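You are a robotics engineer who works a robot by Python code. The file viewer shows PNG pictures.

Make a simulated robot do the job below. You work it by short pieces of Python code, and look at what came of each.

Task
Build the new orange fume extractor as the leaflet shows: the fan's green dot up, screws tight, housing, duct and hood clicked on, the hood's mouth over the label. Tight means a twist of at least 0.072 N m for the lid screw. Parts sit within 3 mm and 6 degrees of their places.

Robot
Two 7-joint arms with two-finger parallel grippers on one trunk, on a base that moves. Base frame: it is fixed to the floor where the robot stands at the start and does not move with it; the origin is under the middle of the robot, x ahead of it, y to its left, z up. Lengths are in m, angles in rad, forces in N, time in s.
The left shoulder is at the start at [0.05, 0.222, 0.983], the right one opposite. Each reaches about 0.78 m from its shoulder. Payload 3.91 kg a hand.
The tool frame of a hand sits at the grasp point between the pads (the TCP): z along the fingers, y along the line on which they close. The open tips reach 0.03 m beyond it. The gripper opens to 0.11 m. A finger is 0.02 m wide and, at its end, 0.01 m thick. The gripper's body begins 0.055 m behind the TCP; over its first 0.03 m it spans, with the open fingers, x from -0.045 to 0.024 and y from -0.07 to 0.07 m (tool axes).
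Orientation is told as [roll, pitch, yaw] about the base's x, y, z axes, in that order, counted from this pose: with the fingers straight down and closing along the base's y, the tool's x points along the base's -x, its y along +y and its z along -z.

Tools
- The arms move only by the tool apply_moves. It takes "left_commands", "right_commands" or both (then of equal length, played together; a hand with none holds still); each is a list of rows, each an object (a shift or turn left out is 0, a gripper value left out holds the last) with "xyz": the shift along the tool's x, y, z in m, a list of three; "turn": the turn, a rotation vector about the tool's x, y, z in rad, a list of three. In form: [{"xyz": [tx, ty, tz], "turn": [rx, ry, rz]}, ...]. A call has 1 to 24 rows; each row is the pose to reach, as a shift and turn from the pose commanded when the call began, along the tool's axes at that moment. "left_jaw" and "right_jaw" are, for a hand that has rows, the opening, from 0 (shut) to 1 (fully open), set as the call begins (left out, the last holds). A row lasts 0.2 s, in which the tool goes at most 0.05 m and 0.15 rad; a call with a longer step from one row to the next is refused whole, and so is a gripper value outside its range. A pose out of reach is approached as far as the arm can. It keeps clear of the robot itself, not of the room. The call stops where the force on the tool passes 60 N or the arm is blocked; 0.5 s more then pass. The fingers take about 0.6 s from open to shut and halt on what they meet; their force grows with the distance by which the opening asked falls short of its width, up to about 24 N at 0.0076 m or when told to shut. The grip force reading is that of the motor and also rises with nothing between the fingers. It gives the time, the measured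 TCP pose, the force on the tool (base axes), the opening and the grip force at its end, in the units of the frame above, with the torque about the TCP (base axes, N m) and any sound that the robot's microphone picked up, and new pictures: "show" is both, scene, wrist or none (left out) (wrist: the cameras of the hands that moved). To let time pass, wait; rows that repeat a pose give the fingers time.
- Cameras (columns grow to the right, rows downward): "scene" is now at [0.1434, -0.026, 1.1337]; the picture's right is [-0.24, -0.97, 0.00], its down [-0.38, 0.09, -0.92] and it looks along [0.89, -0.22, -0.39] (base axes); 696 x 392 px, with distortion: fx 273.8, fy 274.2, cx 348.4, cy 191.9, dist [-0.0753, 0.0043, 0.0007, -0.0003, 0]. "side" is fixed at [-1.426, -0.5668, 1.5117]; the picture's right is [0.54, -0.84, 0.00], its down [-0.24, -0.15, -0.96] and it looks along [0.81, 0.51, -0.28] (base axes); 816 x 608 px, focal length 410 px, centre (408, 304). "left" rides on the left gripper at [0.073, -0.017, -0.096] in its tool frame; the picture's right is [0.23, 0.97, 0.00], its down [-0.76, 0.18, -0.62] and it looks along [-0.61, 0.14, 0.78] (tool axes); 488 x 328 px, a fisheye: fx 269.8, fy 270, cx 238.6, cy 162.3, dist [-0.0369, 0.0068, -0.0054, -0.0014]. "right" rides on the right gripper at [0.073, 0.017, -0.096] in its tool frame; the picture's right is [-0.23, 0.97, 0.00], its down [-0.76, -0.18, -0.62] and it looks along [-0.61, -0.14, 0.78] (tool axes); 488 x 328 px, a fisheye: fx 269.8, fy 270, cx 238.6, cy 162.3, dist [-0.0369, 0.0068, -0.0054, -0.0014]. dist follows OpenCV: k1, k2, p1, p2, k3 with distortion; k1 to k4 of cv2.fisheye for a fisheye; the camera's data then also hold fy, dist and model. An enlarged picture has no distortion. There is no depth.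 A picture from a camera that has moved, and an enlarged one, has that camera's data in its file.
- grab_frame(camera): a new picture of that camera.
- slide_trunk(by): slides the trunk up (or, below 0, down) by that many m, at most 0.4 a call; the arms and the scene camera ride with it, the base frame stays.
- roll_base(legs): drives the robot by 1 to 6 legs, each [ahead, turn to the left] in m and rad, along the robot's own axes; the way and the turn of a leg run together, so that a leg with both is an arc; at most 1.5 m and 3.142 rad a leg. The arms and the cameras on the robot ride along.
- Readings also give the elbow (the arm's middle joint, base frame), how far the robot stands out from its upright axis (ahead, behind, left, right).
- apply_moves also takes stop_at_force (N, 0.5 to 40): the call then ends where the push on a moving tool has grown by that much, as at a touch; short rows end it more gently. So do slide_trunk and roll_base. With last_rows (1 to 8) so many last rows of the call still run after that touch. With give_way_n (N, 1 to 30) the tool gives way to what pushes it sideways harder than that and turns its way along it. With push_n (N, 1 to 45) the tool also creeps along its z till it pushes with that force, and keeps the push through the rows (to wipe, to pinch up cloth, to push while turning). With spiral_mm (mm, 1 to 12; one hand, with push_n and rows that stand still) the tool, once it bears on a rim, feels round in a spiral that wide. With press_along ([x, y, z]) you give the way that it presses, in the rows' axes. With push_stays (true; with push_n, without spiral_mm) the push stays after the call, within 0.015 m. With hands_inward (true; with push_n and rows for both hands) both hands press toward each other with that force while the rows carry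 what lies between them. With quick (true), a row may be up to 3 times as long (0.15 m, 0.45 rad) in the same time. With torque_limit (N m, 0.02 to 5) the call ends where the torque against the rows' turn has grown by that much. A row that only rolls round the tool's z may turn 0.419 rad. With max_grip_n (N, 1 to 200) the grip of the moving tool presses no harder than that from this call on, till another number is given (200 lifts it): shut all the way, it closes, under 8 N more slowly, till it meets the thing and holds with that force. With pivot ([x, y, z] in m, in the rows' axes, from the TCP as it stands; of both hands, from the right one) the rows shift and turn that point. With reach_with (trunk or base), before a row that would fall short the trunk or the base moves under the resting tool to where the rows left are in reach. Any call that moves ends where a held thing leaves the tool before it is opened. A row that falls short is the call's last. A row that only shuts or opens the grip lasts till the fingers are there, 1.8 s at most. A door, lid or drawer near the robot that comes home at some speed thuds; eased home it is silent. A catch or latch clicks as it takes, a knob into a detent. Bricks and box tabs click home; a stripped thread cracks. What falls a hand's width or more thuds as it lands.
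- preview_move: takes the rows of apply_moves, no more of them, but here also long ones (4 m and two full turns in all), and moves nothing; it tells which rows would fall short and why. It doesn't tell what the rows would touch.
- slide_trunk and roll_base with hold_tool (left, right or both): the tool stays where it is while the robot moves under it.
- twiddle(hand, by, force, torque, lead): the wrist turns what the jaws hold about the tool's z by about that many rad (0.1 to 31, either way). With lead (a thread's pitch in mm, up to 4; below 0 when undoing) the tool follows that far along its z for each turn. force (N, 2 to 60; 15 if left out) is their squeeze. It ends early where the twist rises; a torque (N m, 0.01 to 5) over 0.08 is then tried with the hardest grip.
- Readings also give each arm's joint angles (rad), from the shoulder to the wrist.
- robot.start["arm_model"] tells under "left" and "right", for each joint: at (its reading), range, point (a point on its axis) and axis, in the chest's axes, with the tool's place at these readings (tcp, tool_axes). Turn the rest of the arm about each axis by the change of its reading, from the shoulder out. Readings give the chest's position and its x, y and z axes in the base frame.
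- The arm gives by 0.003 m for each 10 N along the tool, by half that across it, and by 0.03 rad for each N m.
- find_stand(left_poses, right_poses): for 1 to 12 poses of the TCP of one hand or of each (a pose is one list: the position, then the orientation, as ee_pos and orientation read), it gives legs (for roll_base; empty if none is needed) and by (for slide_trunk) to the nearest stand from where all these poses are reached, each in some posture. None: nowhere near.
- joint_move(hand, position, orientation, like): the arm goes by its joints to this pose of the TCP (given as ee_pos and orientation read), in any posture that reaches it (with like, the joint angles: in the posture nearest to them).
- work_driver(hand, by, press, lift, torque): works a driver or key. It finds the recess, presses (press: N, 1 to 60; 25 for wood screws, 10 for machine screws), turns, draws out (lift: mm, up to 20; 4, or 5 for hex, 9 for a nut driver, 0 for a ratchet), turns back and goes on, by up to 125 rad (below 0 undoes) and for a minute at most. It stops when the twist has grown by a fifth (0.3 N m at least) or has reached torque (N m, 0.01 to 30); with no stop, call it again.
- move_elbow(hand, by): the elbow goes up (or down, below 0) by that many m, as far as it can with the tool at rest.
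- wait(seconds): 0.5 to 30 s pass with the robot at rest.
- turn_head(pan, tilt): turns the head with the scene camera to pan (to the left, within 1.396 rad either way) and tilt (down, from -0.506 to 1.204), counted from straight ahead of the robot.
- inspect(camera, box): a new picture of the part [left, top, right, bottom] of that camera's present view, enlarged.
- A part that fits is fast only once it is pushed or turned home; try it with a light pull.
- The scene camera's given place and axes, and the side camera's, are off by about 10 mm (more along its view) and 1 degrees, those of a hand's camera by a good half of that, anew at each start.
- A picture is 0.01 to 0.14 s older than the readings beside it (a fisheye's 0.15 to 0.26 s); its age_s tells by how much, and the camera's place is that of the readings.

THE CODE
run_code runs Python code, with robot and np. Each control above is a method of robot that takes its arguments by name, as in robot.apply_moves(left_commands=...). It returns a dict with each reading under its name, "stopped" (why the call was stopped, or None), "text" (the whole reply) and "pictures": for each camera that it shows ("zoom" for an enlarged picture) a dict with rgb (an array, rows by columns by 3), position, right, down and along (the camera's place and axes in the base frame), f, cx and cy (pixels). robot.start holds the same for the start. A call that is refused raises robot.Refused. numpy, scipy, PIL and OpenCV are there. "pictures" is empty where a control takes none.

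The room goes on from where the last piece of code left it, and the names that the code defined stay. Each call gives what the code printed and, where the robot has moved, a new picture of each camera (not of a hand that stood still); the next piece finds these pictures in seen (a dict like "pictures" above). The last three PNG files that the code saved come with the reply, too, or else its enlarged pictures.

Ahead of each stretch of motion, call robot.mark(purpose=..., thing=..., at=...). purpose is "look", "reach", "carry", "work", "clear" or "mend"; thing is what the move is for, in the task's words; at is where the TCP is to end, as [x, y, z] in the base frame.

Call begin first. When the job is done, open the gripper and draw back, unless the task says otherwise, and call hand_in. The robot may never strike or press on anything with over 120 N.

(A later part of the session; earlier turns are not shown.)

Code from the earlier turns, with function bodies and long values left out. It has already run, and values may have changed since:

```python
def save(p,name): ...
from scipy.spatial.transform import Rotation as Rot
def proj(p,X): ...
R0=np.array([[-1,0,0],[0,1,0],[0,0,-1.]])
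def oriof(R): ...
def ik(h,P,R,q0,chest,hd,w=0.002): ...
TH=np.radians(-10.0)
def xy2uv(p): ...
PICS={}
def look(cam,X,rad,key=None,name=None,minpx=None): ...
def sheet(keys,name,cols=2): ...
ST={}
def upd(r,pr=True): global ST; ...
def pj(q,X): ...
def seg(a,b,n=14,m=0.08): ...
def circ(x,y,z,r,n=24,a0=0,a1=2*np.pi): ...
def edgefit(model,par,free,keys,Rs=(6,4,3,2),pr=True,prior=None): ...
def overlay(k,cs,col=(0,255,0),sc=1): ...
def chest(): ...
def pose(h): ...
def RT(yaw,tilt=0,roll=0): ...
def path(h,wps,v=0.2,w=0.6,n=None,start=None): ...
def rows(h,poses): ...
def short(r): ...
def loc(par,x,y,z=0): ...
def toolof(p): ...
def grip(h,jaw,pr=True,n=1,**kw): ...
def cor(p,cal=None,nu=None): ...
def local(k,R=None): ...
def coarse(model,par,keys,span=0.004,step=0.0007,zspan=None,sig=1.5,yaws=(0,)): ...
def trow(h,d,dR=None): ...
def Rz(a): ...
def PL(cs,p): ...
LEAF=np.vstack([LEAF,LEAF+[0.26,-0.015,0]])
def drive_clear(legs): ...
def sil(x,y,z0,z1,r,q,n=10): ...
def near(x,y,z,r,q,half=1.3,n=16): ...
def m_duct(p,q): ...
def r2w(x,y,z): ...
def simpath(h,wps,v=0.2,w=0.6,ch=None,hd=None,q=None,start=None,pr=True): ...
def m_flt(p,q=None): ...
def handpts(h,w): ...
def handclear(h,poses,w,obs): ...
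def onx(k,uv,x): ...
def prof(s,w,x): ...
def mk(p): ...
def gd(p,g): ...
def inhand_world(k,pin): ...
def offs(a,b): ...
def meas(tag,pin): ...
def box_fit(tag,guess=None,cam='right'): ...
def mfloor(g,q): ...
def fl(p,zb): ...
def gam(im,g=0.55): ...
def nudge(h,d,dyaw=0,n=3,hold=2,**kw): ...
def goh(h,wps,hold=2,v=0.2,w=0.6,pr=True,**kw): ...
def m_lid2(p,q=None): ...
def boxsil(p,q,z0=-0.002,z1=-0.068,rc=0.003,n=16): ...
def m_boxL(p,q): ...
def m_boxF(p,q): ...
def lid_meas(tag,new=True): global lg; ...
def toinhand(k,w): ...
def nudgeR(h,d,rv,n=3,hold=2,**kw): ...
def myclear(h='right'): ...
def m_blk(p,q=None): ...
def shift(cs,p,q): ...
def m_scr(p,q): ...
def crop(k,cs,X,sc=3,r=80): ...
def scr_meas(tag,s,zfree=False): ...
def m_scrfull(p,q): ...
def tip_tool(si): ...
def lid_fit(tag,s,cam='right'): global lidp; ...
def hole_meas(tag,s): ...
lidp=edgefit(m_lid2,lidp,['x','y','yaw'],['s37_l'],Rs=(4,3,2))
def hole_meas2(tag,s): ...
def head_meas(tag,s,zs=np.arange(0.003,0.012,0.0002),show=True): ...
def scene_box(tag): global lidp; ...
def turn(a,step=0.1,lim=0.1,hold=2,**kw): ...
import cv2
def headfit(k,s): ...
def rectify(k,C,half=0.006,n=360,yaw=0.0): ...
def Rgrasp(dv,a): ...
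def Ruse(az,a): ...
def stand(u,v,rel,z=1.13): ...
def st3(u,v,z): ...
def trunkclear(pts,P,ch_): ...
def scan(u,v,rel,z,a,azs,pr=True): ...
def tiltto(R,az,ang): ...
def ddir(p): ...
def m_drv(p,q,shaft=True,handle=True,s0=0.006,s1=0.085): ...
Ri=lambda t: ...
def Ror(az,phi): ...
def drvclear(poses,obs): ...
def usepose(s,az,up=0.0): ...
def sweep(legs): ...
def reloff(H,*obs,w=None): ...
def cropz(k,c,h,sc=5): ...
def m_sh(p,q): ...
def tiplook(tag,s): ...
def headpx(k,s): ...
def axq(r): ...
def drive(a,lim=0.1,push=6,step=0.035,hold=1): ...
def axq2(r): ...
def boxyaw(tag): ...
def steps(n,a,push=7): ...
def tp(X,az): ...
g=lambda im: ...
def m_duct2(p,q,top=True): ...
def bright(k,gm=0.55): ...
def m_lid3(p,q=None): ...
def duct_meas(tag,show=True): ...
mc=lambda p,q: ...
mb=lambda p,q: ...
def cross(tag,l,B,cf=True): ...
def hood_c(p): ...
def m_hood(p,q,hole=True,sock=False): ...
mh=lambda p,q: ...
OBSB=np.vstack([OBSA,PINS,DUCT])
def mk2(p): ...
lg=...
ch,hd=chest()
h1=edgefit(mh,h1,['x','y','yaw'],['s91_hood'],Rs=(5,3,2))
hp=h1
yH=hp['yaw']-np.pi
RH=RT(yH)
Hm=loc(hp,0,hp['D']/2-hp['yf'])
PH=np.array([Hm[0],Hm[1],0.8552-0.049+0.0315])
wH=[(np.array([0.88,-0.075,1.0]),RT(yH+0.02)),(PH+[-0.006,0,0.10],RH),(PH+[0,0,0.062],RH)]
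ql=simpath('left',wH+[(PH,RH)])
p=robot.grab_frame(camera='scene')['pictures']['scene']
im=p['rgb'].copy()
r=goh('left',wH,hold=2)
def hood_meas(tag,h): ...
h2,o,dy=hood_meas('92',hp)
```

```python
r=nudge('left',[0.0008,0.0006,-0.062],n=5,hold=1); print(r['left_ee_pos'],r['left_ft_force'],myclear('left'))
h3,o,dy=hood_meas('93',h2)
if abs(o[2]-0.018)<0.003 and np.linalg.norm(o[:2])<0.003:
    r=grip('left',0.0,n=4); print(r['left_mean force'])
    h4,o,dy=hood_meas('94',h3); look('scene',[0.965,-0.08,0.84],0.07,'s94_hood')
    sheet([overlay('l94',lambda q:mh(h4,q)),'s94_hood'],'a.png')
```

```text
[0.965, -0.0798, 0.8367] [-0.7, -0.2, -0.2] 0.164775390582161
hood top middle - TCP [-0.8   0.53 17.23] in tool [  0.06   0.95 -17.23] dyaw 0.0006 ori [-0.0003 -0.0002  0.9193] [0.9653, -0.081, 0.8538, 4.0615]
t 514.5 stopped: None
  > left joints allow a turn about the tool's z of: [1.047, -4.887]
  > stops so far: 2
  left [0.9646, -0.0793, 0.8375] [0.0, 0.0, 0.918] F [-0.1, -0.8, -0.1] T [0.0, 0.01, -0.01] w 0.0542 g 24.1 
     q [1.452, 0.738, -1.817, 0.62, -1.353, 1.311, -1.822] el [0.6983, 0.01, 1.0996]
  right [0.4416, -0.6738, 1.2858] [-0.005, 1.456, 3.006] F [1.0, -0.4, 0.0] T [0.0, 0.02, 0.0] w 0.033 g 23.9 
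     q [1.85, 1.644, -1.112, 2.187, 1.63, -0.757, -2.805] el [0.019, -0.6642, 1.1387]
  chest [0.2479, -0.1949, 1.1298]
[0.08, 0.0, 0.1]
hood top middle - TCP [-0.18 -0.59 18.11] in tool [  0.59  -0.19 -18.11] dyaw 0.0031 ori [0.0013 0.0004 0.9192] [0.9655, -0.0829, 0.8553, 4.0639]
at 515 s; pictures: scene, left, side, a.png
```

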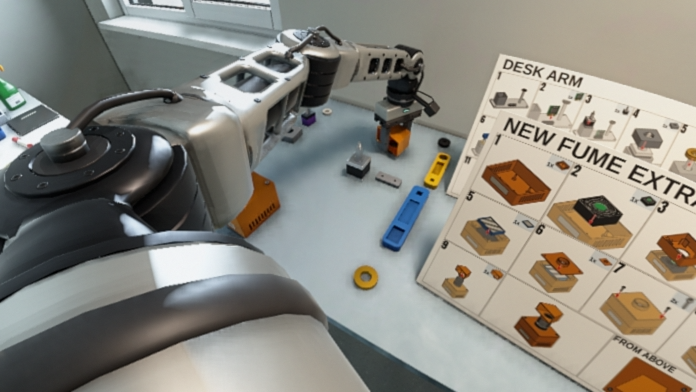

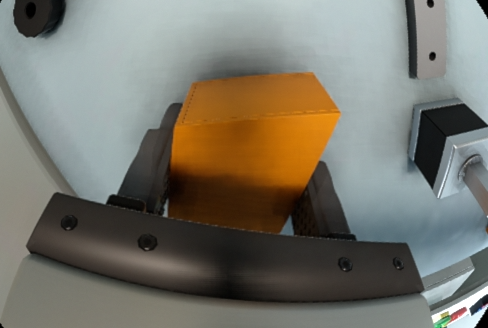

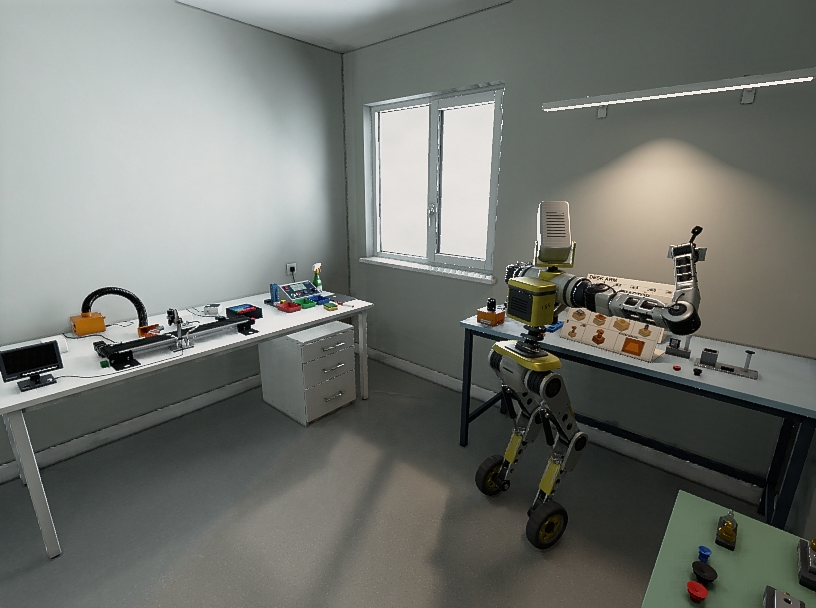

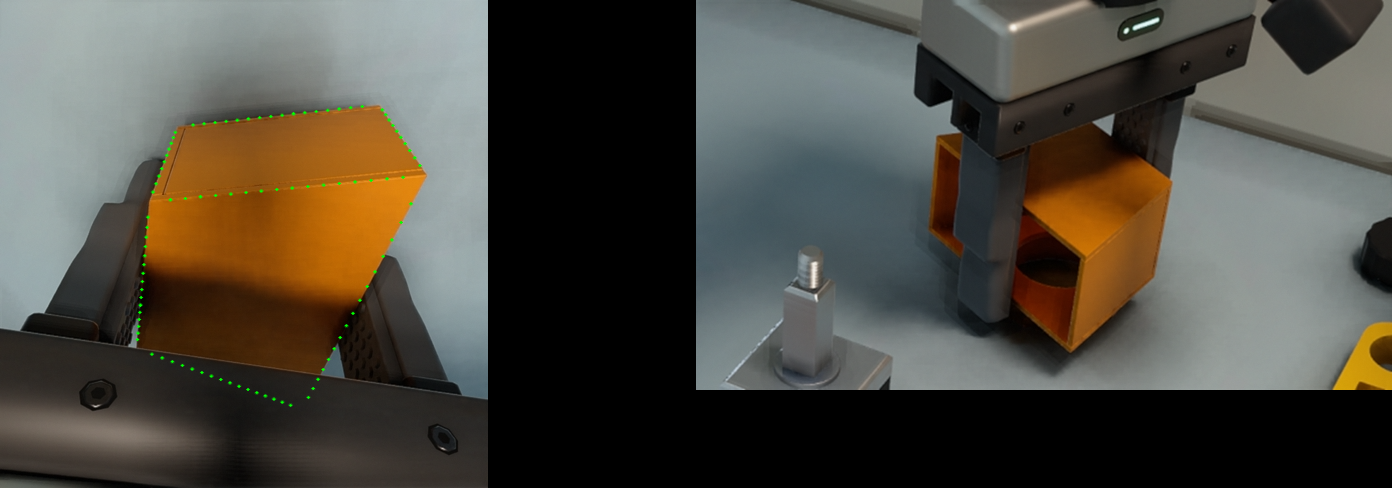

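```python
Lk=local('l94'); hi=dict(h4,x=0,y=-0.0019,z=0.018,yaw=np.pi,rx=0,ry=0)
hi=edgefit(mh,hi,['x','y','z','yaw'],[Lk],Rs=(6,4,3,2))
HT=0.0575
yP=lidp['yaw']+np.pi-(hi['yaw']-np.pi); RP=RT(yP); M=RP@R0.T
Dt=np.array([lidp['x']-0.001,lidp['y']+0.0008,0.9336]); PP=Dt+[0,0,0.007]-M@np.array([hi['x'],hi['y'],hi['z']-HT]); print(PP,yP)
P,R=pose('left')
wP=[(P+[-0.003,0,0.06],R),(P+[-0.04,0.02,0.14],RT(0.96)),(np.array([0.73,0.10,1.0]),RT(1.24)),(PP+[0.012,-0.008,0.018],RP),(PP,RP)]
ql=np.array(ST['left_joint angles']); ps=path('left',wP)
for Pp,Rr in ps:
    ql,e,pts=ik('left',Pp,Rr,ql,ch,hd); print(round(e,4),ql.round(2),pts[3][2].round(2))
HP=np.array([loc(hi,c[0],c[1],z) for c in hood_c(hi) for z in(0,-0.0423)]+[loc(hi,0.024*np.cos(a),0.024*np.sin(a),-HT) for a in np.linspace(0,6.28,12)])@R0
print(np.array([np.linalg.norm((HP@Rr.T+Pp)[:,None]-OBSB[None],axis=2).min() for Pp,Rr in ps]).round(3)); print(handclear('left',ps,0.055,OBSB))
print(robot.preview_move(left_commands=rows('left',ps))['text'])
```

```text
{'x': -0.0006, 'y': -0.0019, 'z': 0.0181, 'yaw': 3.1448, 'Wf': 0.0873, 'Wb': 0.0494, 'D': 0.0546, 'yf': 0.029, 'Hb': 0.0423, 't': 0.002, 'rh': 0.0163, 'rx': 0.0, 'ry': 0.0} n 83 med 0.38
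[0.6406 0.1618 0.98  ] 1.344594348735368
0.0 [ 1.5   0.77 -1.82  0.67 -1.37  1.35 -1.8 ] 1.11
0.0 [ 1.57  0.8  -1.83  0.73 -1.38  1.4  -1.77] 1.13
0.0 [ 1.64  0.85 -1.83  0.82 -1.4   1.46 -1.72] 1.14
0.0 [ 1.74  0.93 -1.83  0.97 -1.42  1.53 -1.64] 1.16
0.0 [ 1.8   1.03 -1.83  1.12 -1.44  1.57 -1.55] 1.17
0.0 [ 1.84  1.14 -1.82  1.29 -1.46  1.6  -1.46] 1.17
0.0 [ 1.89  1.28 -1.82  1.46 -1.49  1.64 -1.37] 1.16
0.0 [ 1.93  1.43 -1.8   1.62 -1.52  1.69 -1.31] 1.15
0.0 [ 1.95  1.58 -1.77  1.76 -1.54  1.76 -1.27] 1.13
0.0 [ 1.97  1.73 -1.73  1.88 -1.56  1.82 -1.25] 1.12
0.0 [ 1.98  1.87 -1.68  1.98 -1.57  1.88 -1.25] 1.1
0.0 [ 1.99  1.99 -1.64  2.05 -1.57  1.93 -1.26] 1.09
0.0 [ 1.99  2.11 -1.59  2.12 -1.58  1.97 -1.28] 1.08
0.0 [ 1.99  2.19 -1.56  2.15 -1.58  2.   -1.3 ] 1.07
0.0 [ 1.98  2.27 -1.59  2.18 -1.62  1.96 -1.35] 1.06
[0.108 0.106 0.101 0.096 0.084 0.068 0.061 0.066 0.087 0.108 0.074 0.042 0.026 0.025 0.007]
[0.06  0.068 0.084 0.084 0.077 0.068 0.072 0.078 0.09  0.099 0.064 0.039 0.035 0.034 0.019]
every row is in reach
at 515 s; pictures: scene, side
```

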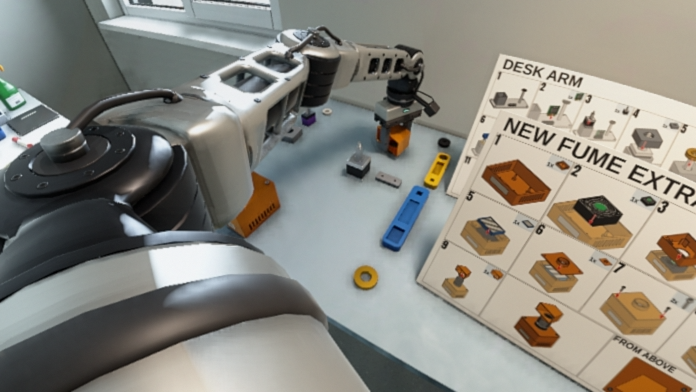

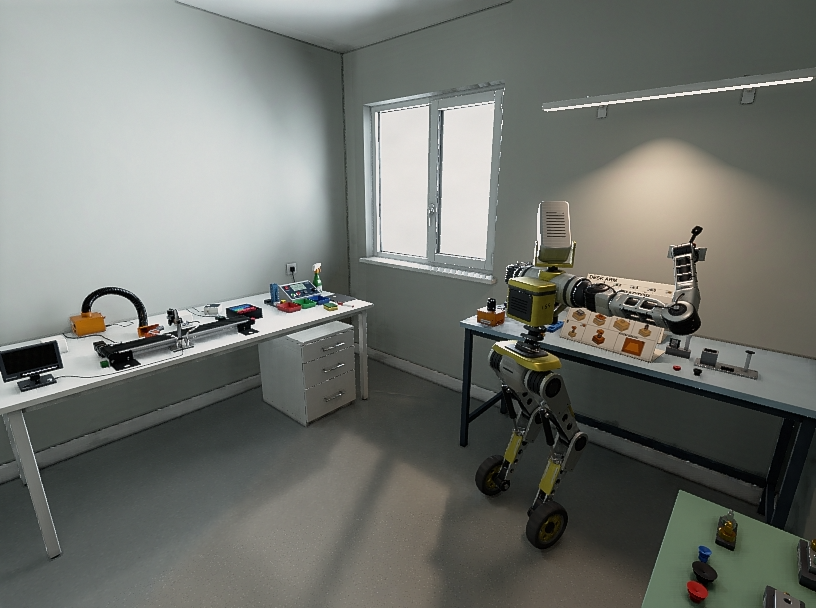

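```python
robot.mark(purpose='carry',thing='hood',at=list(PP-[0,0,0.021]))
r=goh('left',wP,hold=2,v=0.18); print(r['left_mean force'])
P,R=pose('left')
look('left',P+[0,0,-0.04],0.11,'l95w'); look('left',P+[0,0,-0.005],0.065,'l95h'); look('scene',Dt,0.065,'s95'); look('side',Dt,0.07,'d95')
sheet(['l95w','s95'],'a.png'); save(PICS['d95'],'b.png')
```

```text
t 518.4 stopped: None
  > left joints allow a turn about the tool's z of: [1.571, -4.363]
  > stops so far: 2
  left [0.6378, 0.1586, 0.981] [-0.002, 0.002, 1.348] F [-0.9, 0.0, -0.2] T [-0.02, -0.02, -0.02] w 0.0542 g 24.0 
     q [1.632, 2.285, -1.442, 2.201, -1.497, 1.733, -1.337] el [0.375, 0.2676, 1.1231]
  right [0.4417, -0.6738, 1.286] [-0.001, 1.457, 3.007] F [0.1, 0.1, -0.3] T [-0.01, -0.03, -0.03] w 0.033 g 23.9 
     q [1.85, 1.642, -1.11, 2.185, 1.63, -0.759, -2.805] el [0.019, -0.6642, 1.1387]
  chest [0.248, -0.195, 1.1293]
[0.08, -0.06, -0.98]
at 518 s; pictures: scene, left, side, a.png, b.png
```

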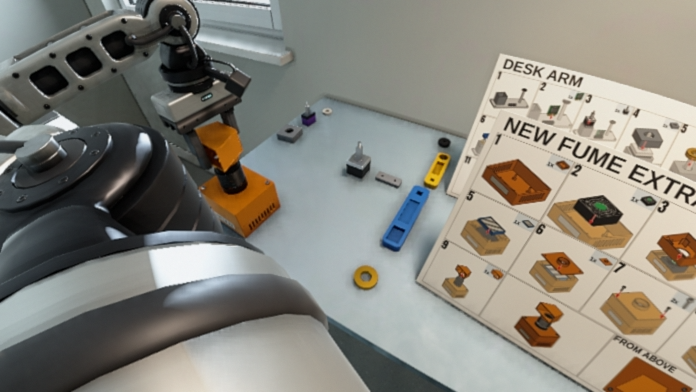

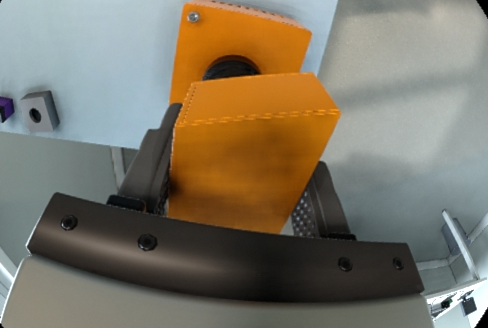

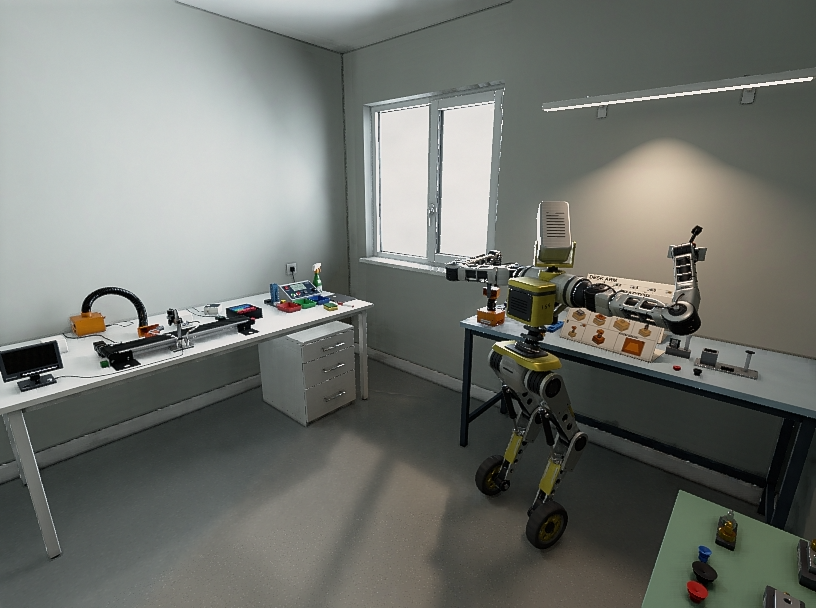

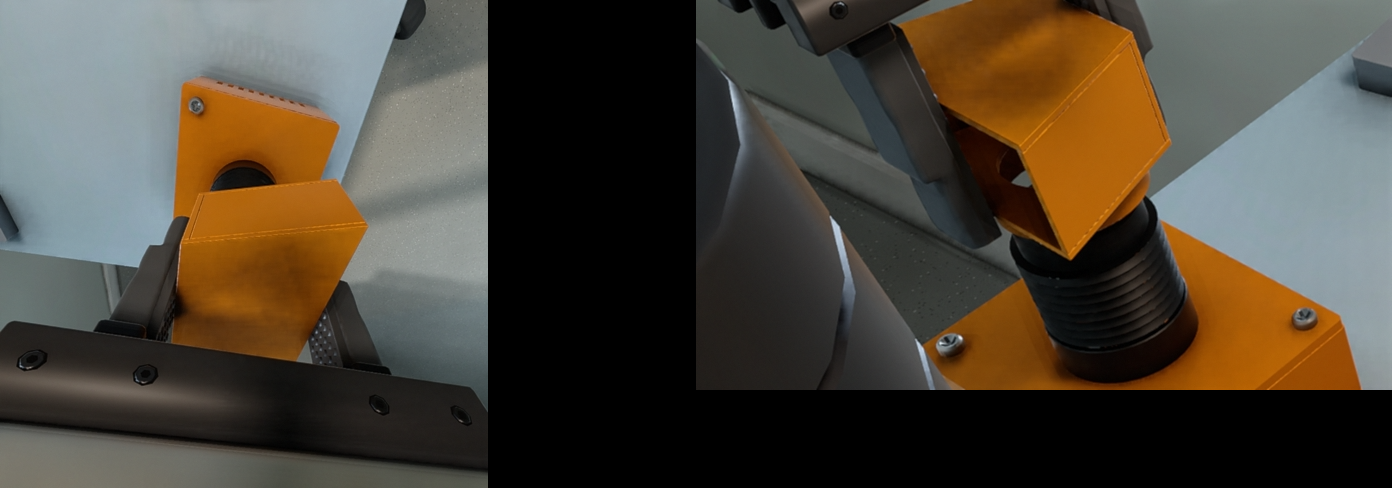

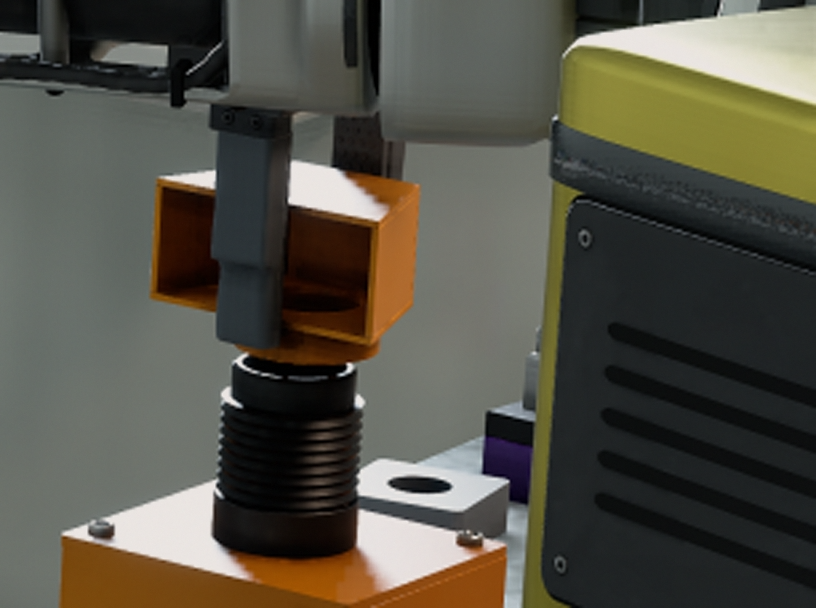

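```python
def m_lidR(p,q):
    L,W=p['L']/2,p['W']/2
    return PL([seg((L,-W,0),(L,W,0),30,0.05),seg((L-0.004,W,0),(-0.02,W,0),24,0.0),seg((L-0.004,-W,0),(0.01,-W,0),16,0.0),near(0,0,0,0.0237,{'position':Rz(p['yaw']).T@(q['position']-[p['x'],p['y'],0])},0.9,20),circ(0.048,0.0399,0.0043,0.0036,16)],p)
def m_ductW(p,q):
    x,y,z=p['x'],p['y'],p['z']
    return [near(x,y,z,0.0237,q,1.3,24),near(x,y,z+0.0149,0.0237,q,1.2,20)]+sil(x,y,z+0.001,z+0.014,0.0237,q,8)+[circ(*loc(dict(p,z=z),s*0.048,s*0.0399,0.0043),0.0036,16) for s in(1,-1)]
def hd_meas(tag,show=True):
    P,R=pose('left'); Lc=np.array([lidp['x'],lidp['y'],0.8715])
    look('left',loc(lidp,0.02,0),0.075,'l'+tag+'w'); look('left',P+[0,0,-0.005],0.065,'l'+tag+'h'); look('scene',Lc+[0,0,0.065],0.08,'s'+tag); look('side',Lc+[0,0,0.06],0.07,'d'+tag)
    hj=edgefit(mh,hi,['x','y','z','yaw','rx','ry'],[local('l'+tag+'h')],Rs=(6,4,3,2),pr=False,prior={'rx':(0,0.005),'ry':(0,0.005)})
    l=coarse(m_lidR,dict(lidp,z=0.8715),['l'+tag+'w'],span=0.004,step=0.0005,zspan=0.002); l=edgefit(m_lidR,l,['x','y','z','yaw'],['l'+tag+'w'],Rs=(4,3,2,2),pr=False)
    hw=inhand_world('l'+tag+'w',hj); ax=Rot.from_euler('xyz',[hw['rx'],hw['ry'],hw['yaw']]).apply([0,0,1]); B=np.array([hw['x'],hw['y'],hw['z']])-HT*ax
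    o=np.array([l['x'],l['y'],l['z']+0.0621])-B; dy=(l['yaw']-hw['yaw']+np.pi)%(2*np.pi)-np.pi
    print('hand cam: duct top - socket bottom',(1000*o).round(2),'dyaw',round(dy,4),'axis',ax.round(4),'in hand',[round(float(hj[k]),4) for k in('x','y','z','yaw','rx','ry')],'lid',[round(float(l[k]),4) for k in('x','y','z','yaw')])
    ks=['s'+tag,'d'+tag]; obs=[]; ims=[]
    for k in ks:
        q=cor(PICS[k]); fr=['x','y'] if k[0]=='s' else ['y','z']
        a=coarse(mh,hw,[k],span=0.004,step=0.0005,zspan=0.00001 if k[0]=='s' else 0.003); a=edgefit(mh,a,fr,[k],Rs=(4,3,2),pr=False)
        b=coarse(m_ductW,l,[k],span=0.004,step=0.0005,zspan=0.00001 if k[0]=='s' else 0.003); b=edgefit(m_ductW,b,fr,[k],Rs=(4,3,2),pr=False)
        obs.append((k,pj(q,[b['x'],b['y'],b['z']+0.0621])[0],pj(q,np.array([a['x'],a['y'],a['z']])-HT*ax)[0])); ims.append(overlay(k,lambda q:mh(a,q)+m_ductW(b,q))[:608,:640])
    x=reloff(np.array([l['x'],l['y'],0.9336]),*obs); print('fixed cams: duct top - socket bottom',(-1000*x).round(2))
    if show: sheet([overlay('l'+tag+'w',lambda q:m_lidR(l,q)),overlay(local('l'+tag+'h'),lambda q:mh(hj,q))],'a.png'); sheet(ims,'b.png')
    return o,-x,dy,l
o,o2,dy,l=hd_meas('96')
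```

```text
hand cam: duct top - socket bottom [ 1.93  4.33 -7.61] dyaw 0.0056 axis [-0.0053  0.0048  1.    ] in hand [-0.0007, -0.002, 0.0185, 3.1388, 0.0047, -0.0011] lid [0.6416, 0.1605, 0.8709, -1.7896]
tip - head [-1.46 -4.02  6.23] res [ 0.03  0.04 -0.07 -0.09]
fixed cams: duct top - socket bottom [ 1.46  4.02 -6.23]
at 518 s; pictures: a.png, b.png
```

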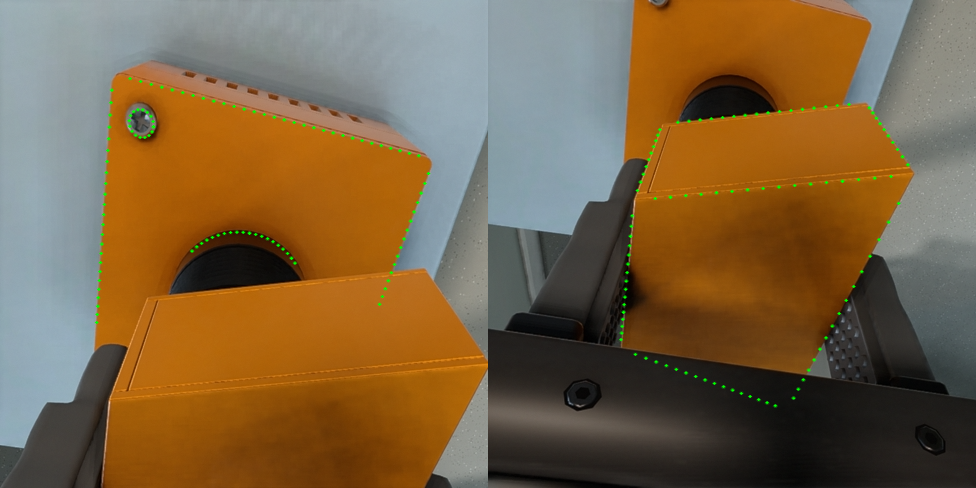

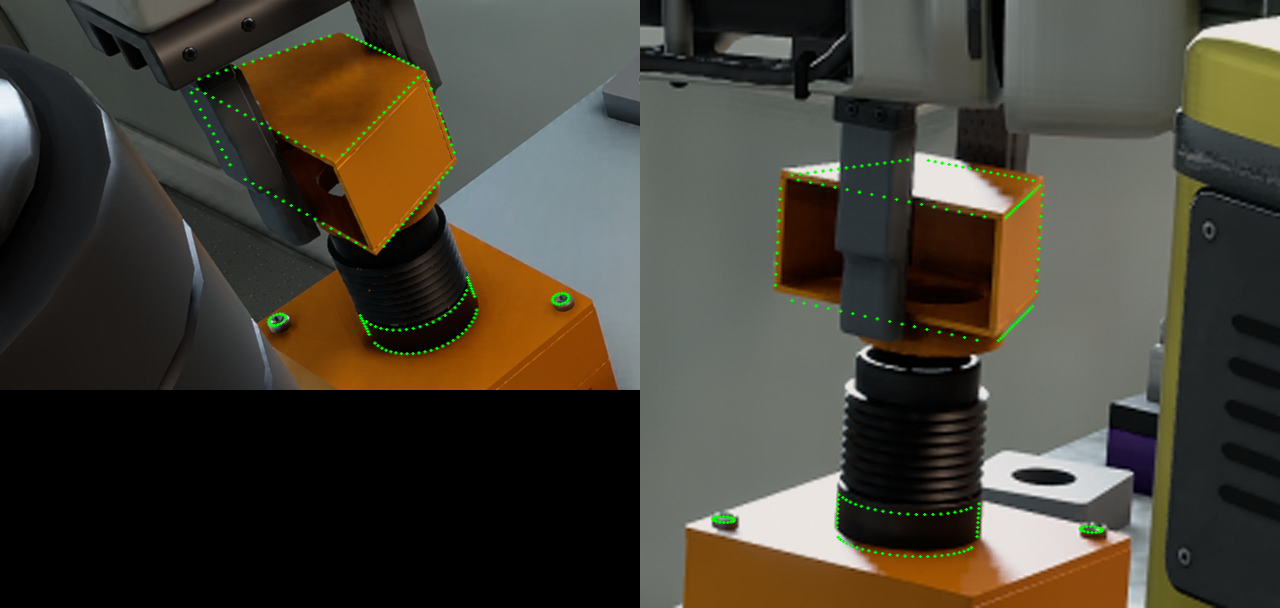

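```python
lidp.update(x=l['x'],y=l['y'],yaw=l['yaw'])
r=nudge('left',[0.0015,0.004,-0.0045],dyaw=0.003,n=3,hold=2)
o,o2,dy,l=hd_meas('97')
```

```text
hand cam: duct top - socket bottom [-1.1  -1.54 -1.89] dyaw 0.006 axis [-0.0053  0.0066  1.    ] in hand [-0.0007, -0.002, 0.0185, 3.1387, 0.0057, -0.0015] lid [0.6412, 0.1618, 0.8731, -1.7903]
tip - head [0.9  0.91 1.05] res [ 0.02  0.02 -0.04 -0.06]
fixed cams: duct top - socket bottom [-0.9  -0.91 -1.05]
at 520 s; pictures: scene, left, side, a.png, b.png
```

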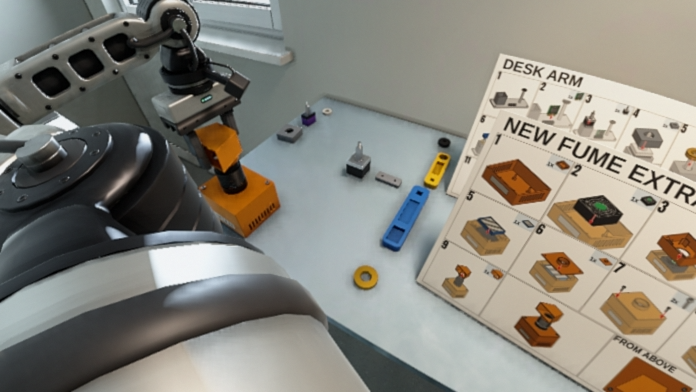

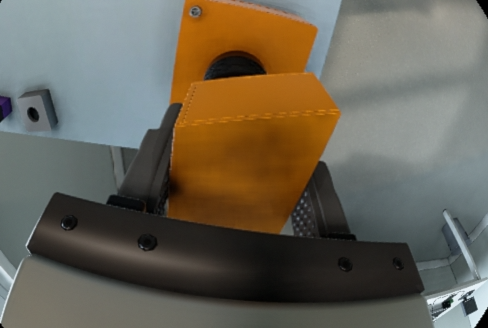

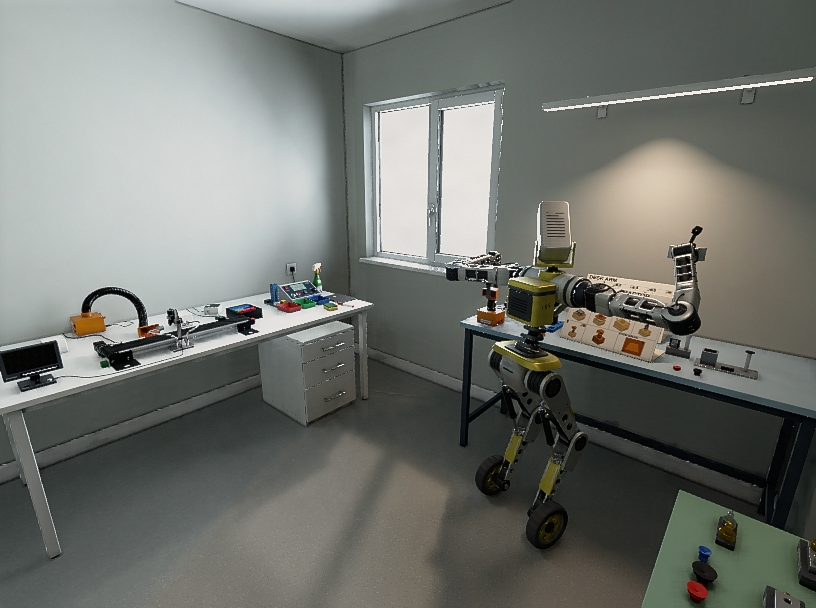

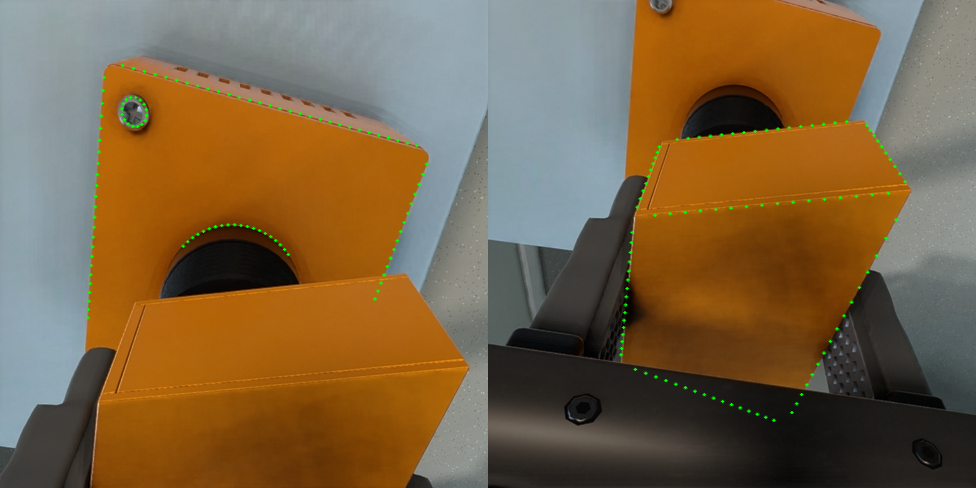

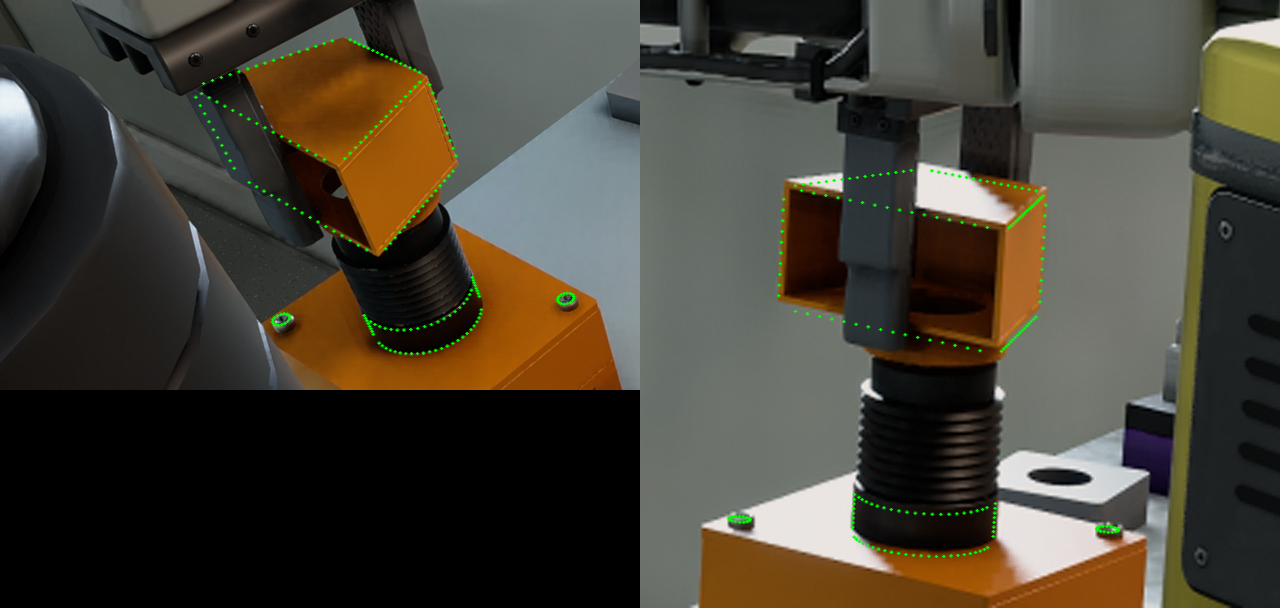

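```python
robot.mark(purpose='work',thing='hood',at=[lidp['x'],lidp['y'],0.96])
z0=ST['left_ee_pos'][2]
rw=[trow('left',[-0.0007,-0.0008,0],Rz(0.002))]*9
r=upd(robot.apply_moves(left_commands=rw,push_n=4),False); short(r); print(r['left_mean force'],'sank',z0-r['left_ee_pos'][2])
o,o2,dy,l=hd_meas('98')
```

```text
t 521.7 stopped: None
  > left joints allow a turn about the tool's z of: [1.571, -4.363]
  > stops so far: 2
  left [0.6395, 0.1626, 0.9658] [-0.002, 0.002, 1.348] F [-0.5, -0.6, 0.5] T [-0.02, 0.03, 0.01] w 0.0542 g 24.0 
     q [1.623, 2.293, -1.496, 2.189, -1.531, 1.682, -1.358] el [0.3704, 0.2665, 1.1232]
  right [0.4415, -0.6738, 1.2858] [-0.003, 1.454, 3.007] F [0.1, -0.1, -1.5] T [0.0, -0.01, -0.03] w 0.033 g 23.7 
     q [1.85, 1.642, -1.11, 2.185, 1.63, -0.757, -2.805] el [0.019, -0.6642, 1.1387]
  chest [0.2479, -0.1949, 1.1293]
[-0.3, -0.11, -0.42] sank 0.009600000000000053
hand cam: duct top - socket bottom [0.08 0.16 7.51] dyaw 0.0068 axis [-0.0036 -0.0066  1.    ] in hand [-0.001, -0.0021, 0.0185, 3.1373, 0.003, 0.0085] lid [0.6411, 0.1626, 0.8712, -1.7899]
tip - head [ 0.06  0.55 -8.53] res [-0.01 -0.01  0.02  0.03]
fixed cams: duct top - socket bottom [-0.06 -0.55  8.53]
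at 522 s; pictures: scene, left, side, a.png, b.png
```

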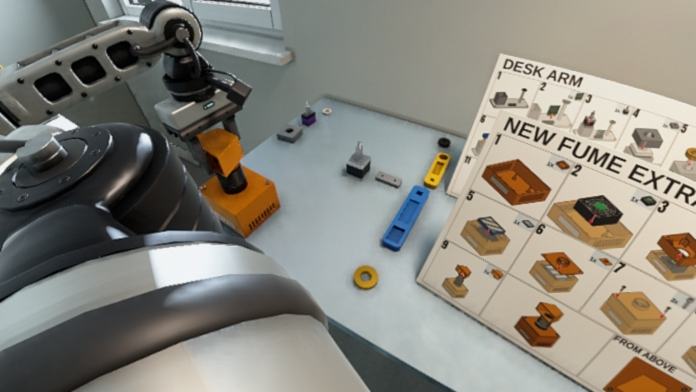

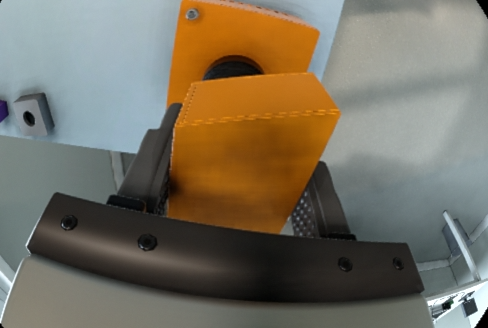

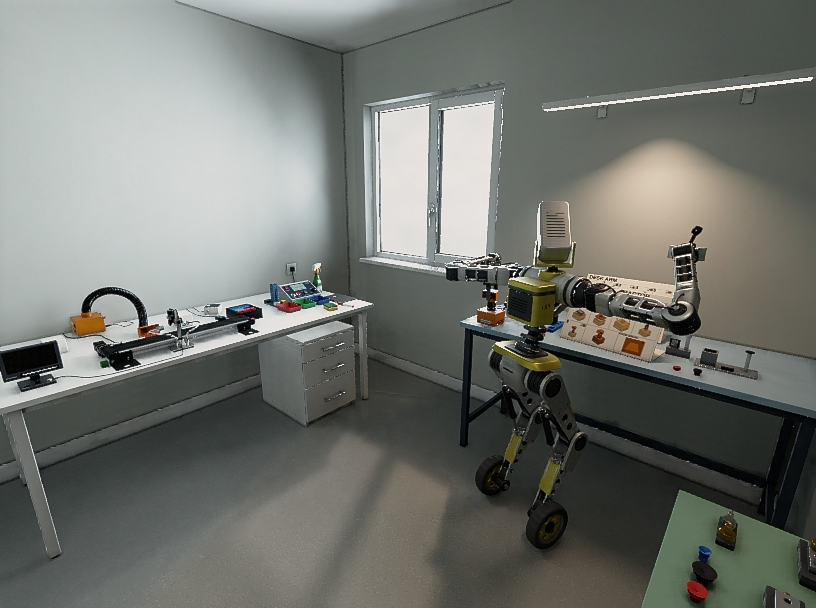

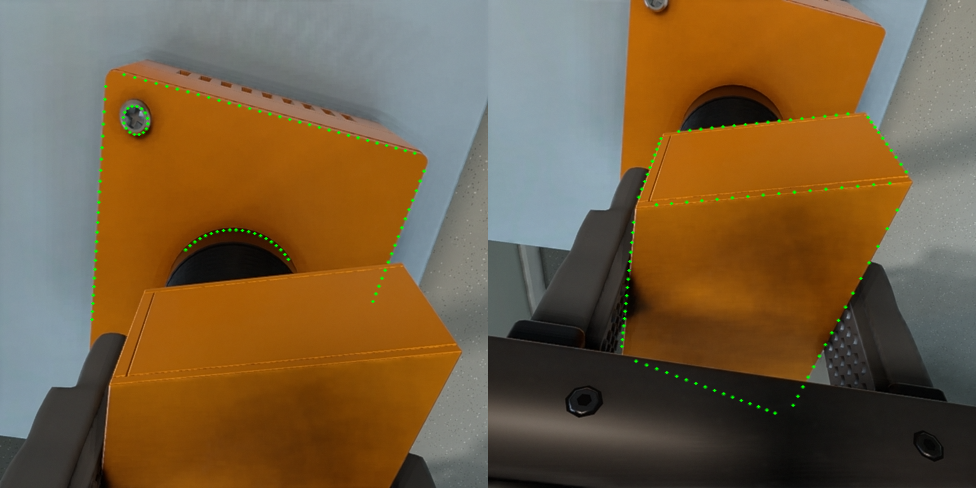

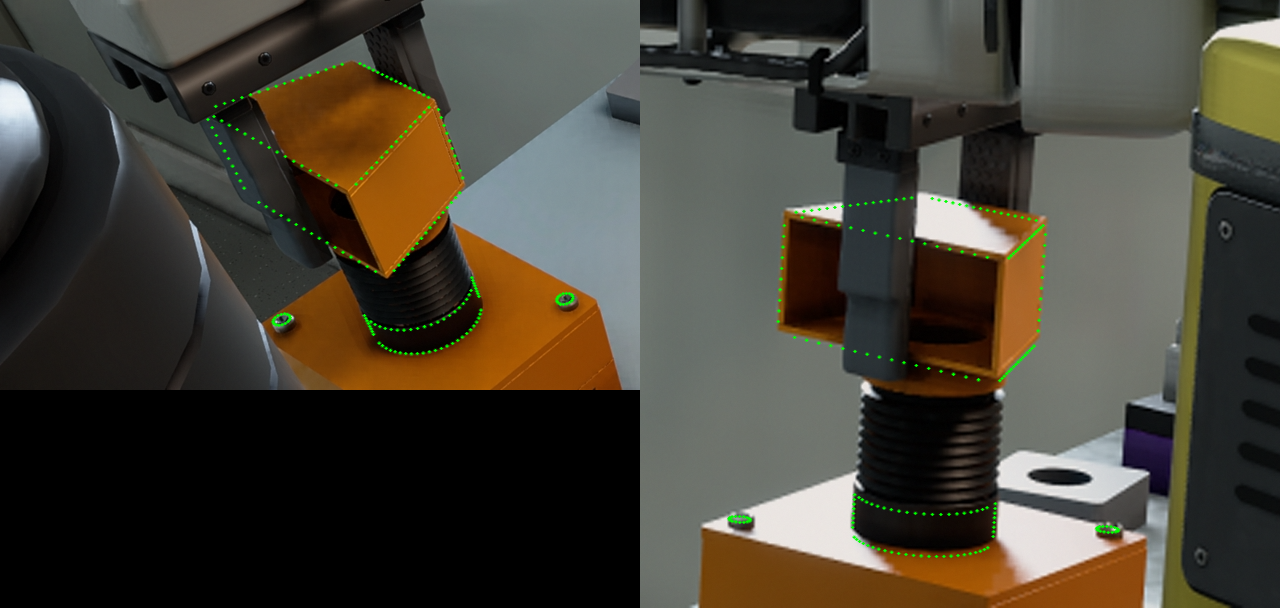

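```python
z0=ST['left_ee_pos'][2]
r=upd(robot.apply_moves(left_commands=[trow('left',[0,0,0],Rz(0.003))]*9,push_n=12),False); short(r); print(r['left_mean force'],'sank',z0-r['left_ee_pos'][2])
o,o2,dy,l=hd_meas('99')
```

```text
t 523.6 stopped: None
  > left joints allow a turn about the tool's z of: [1.571, -4.363]
  > heard: snap
  > stops so far: 2
  left [0.639, 0.1641, 0.9616] [0.0, -0.002, 1.355] F [-3.2, 0.3, 9.4] T [0.05, 0.18, -0.04] w 0.0542 g 23.9 
     q [1.616, 2.292, -1.51, 2.187, -1.539, 1.667, -1.351] el [0.3721, 0.2678, 1.1226]
  right [0.4392, -0.6741, 1.2839] [-0.008, 1.457, 3.0] F [-0.2, 0.3, -1.0] T [-0.01, -0.02, 0.01] w 0.033 g 23.4 
     q [1.85, 1.642, -1.11, 2.187, 1.63, -0.757, -2.805] el [0.019, -0.6642, 1.1387]
  chest [0.2481, -0.196, 1.1298]
[-1.68, 0.17, 10.32] sank 0.0041999999999999815
hand cam: duct top - socket bottom [ 0.42  0.55 12.21] dyaw -0.0017 axis [-0.0019  0.0027  1.    ] in hand [-0.0007, -0.002, 0.0185, 3.1394, 0.0041, -0.0016] lid [0.6413, 0.161, 0.8718, -1.7895]
tip - head [ -0.12   0.09 -13.11] res [ 0.05  0.04 -0.09 -0.11]
fixed cams: duct top - socket bottom [ 0.12 -0.09 13.11]
at 524 s; pictures: scene, left, side, a.png, b.png
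```

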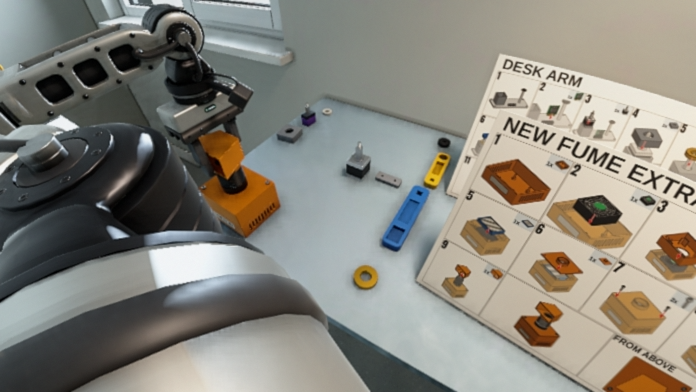

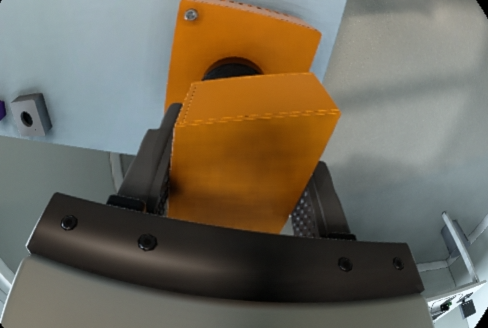

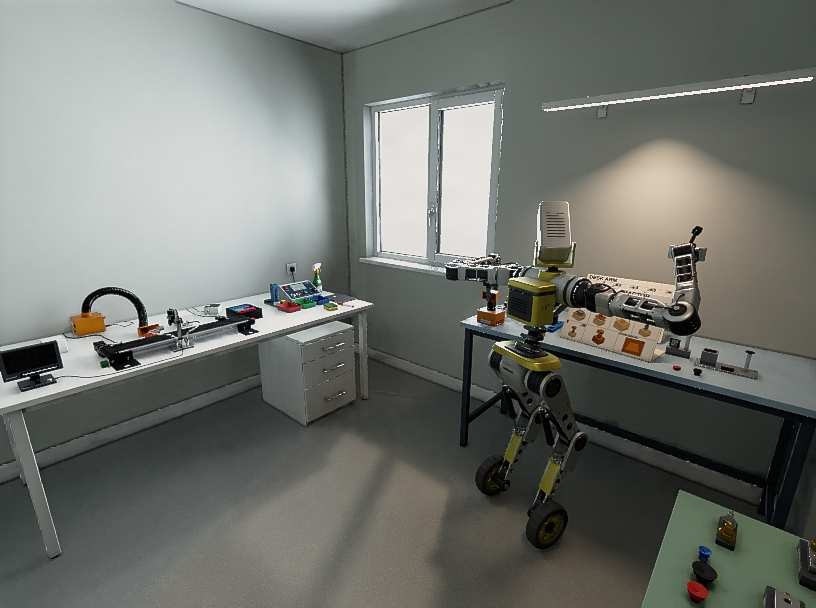

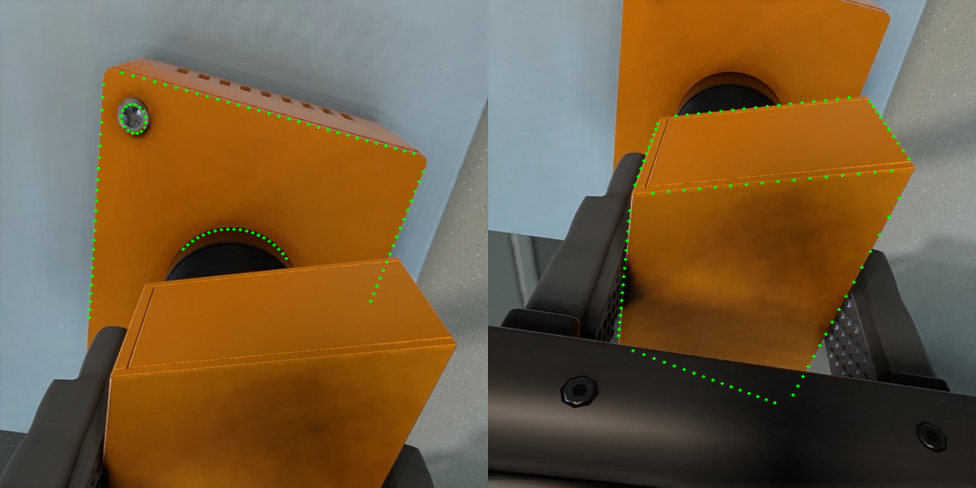

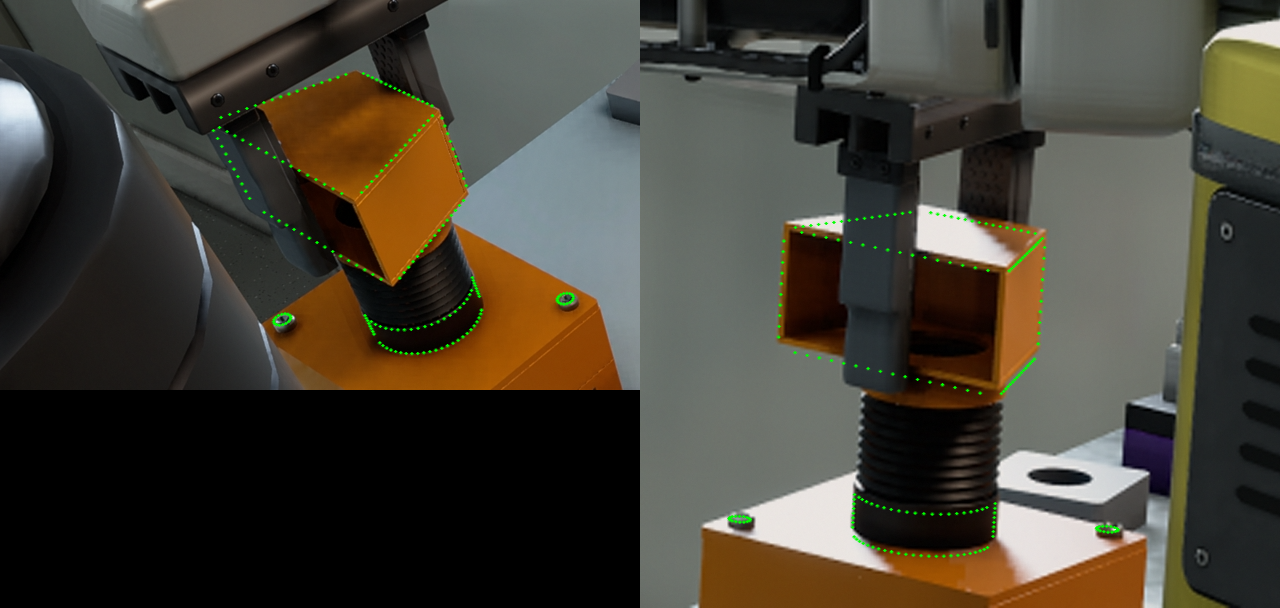

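```python
rw=[{'xyz':[0,0,-0.007*f]} for f in(0.3,0.6,0.85,1,1,1,1)]
r=upd(robot.apply_moves(left_commands=rw),False); print(r['left_mean force'],r['left_ee_pos'],r.get('heard'),r['stopped'])
o,o2,dy,l=hd_meas('100')
```

```text
[-0.08, 0.27, -4.76] [0.6408, 0.1633, 0.9623] None None
hand cam: duct top - socket bottom [ 0.42  0.23 12.27] dyaw 0.0022 axis [-0.0038 -0.0056  1.    ] in hand [-0.0011, -0.0021, 0.0185, 3.1366, 0.0034, 0.0085] lid [0.6415, 0.1625, 0.8728, -1.7876]
tip - head [ -1.8   -0.93 -11.52] res [-0.19 -0.18  0.38  0.47]
fixed cams: duct top - socket bottom [ 1.8   0.93 11.52]
at 525 s; pictures: scene, side, a.png, b.png
```

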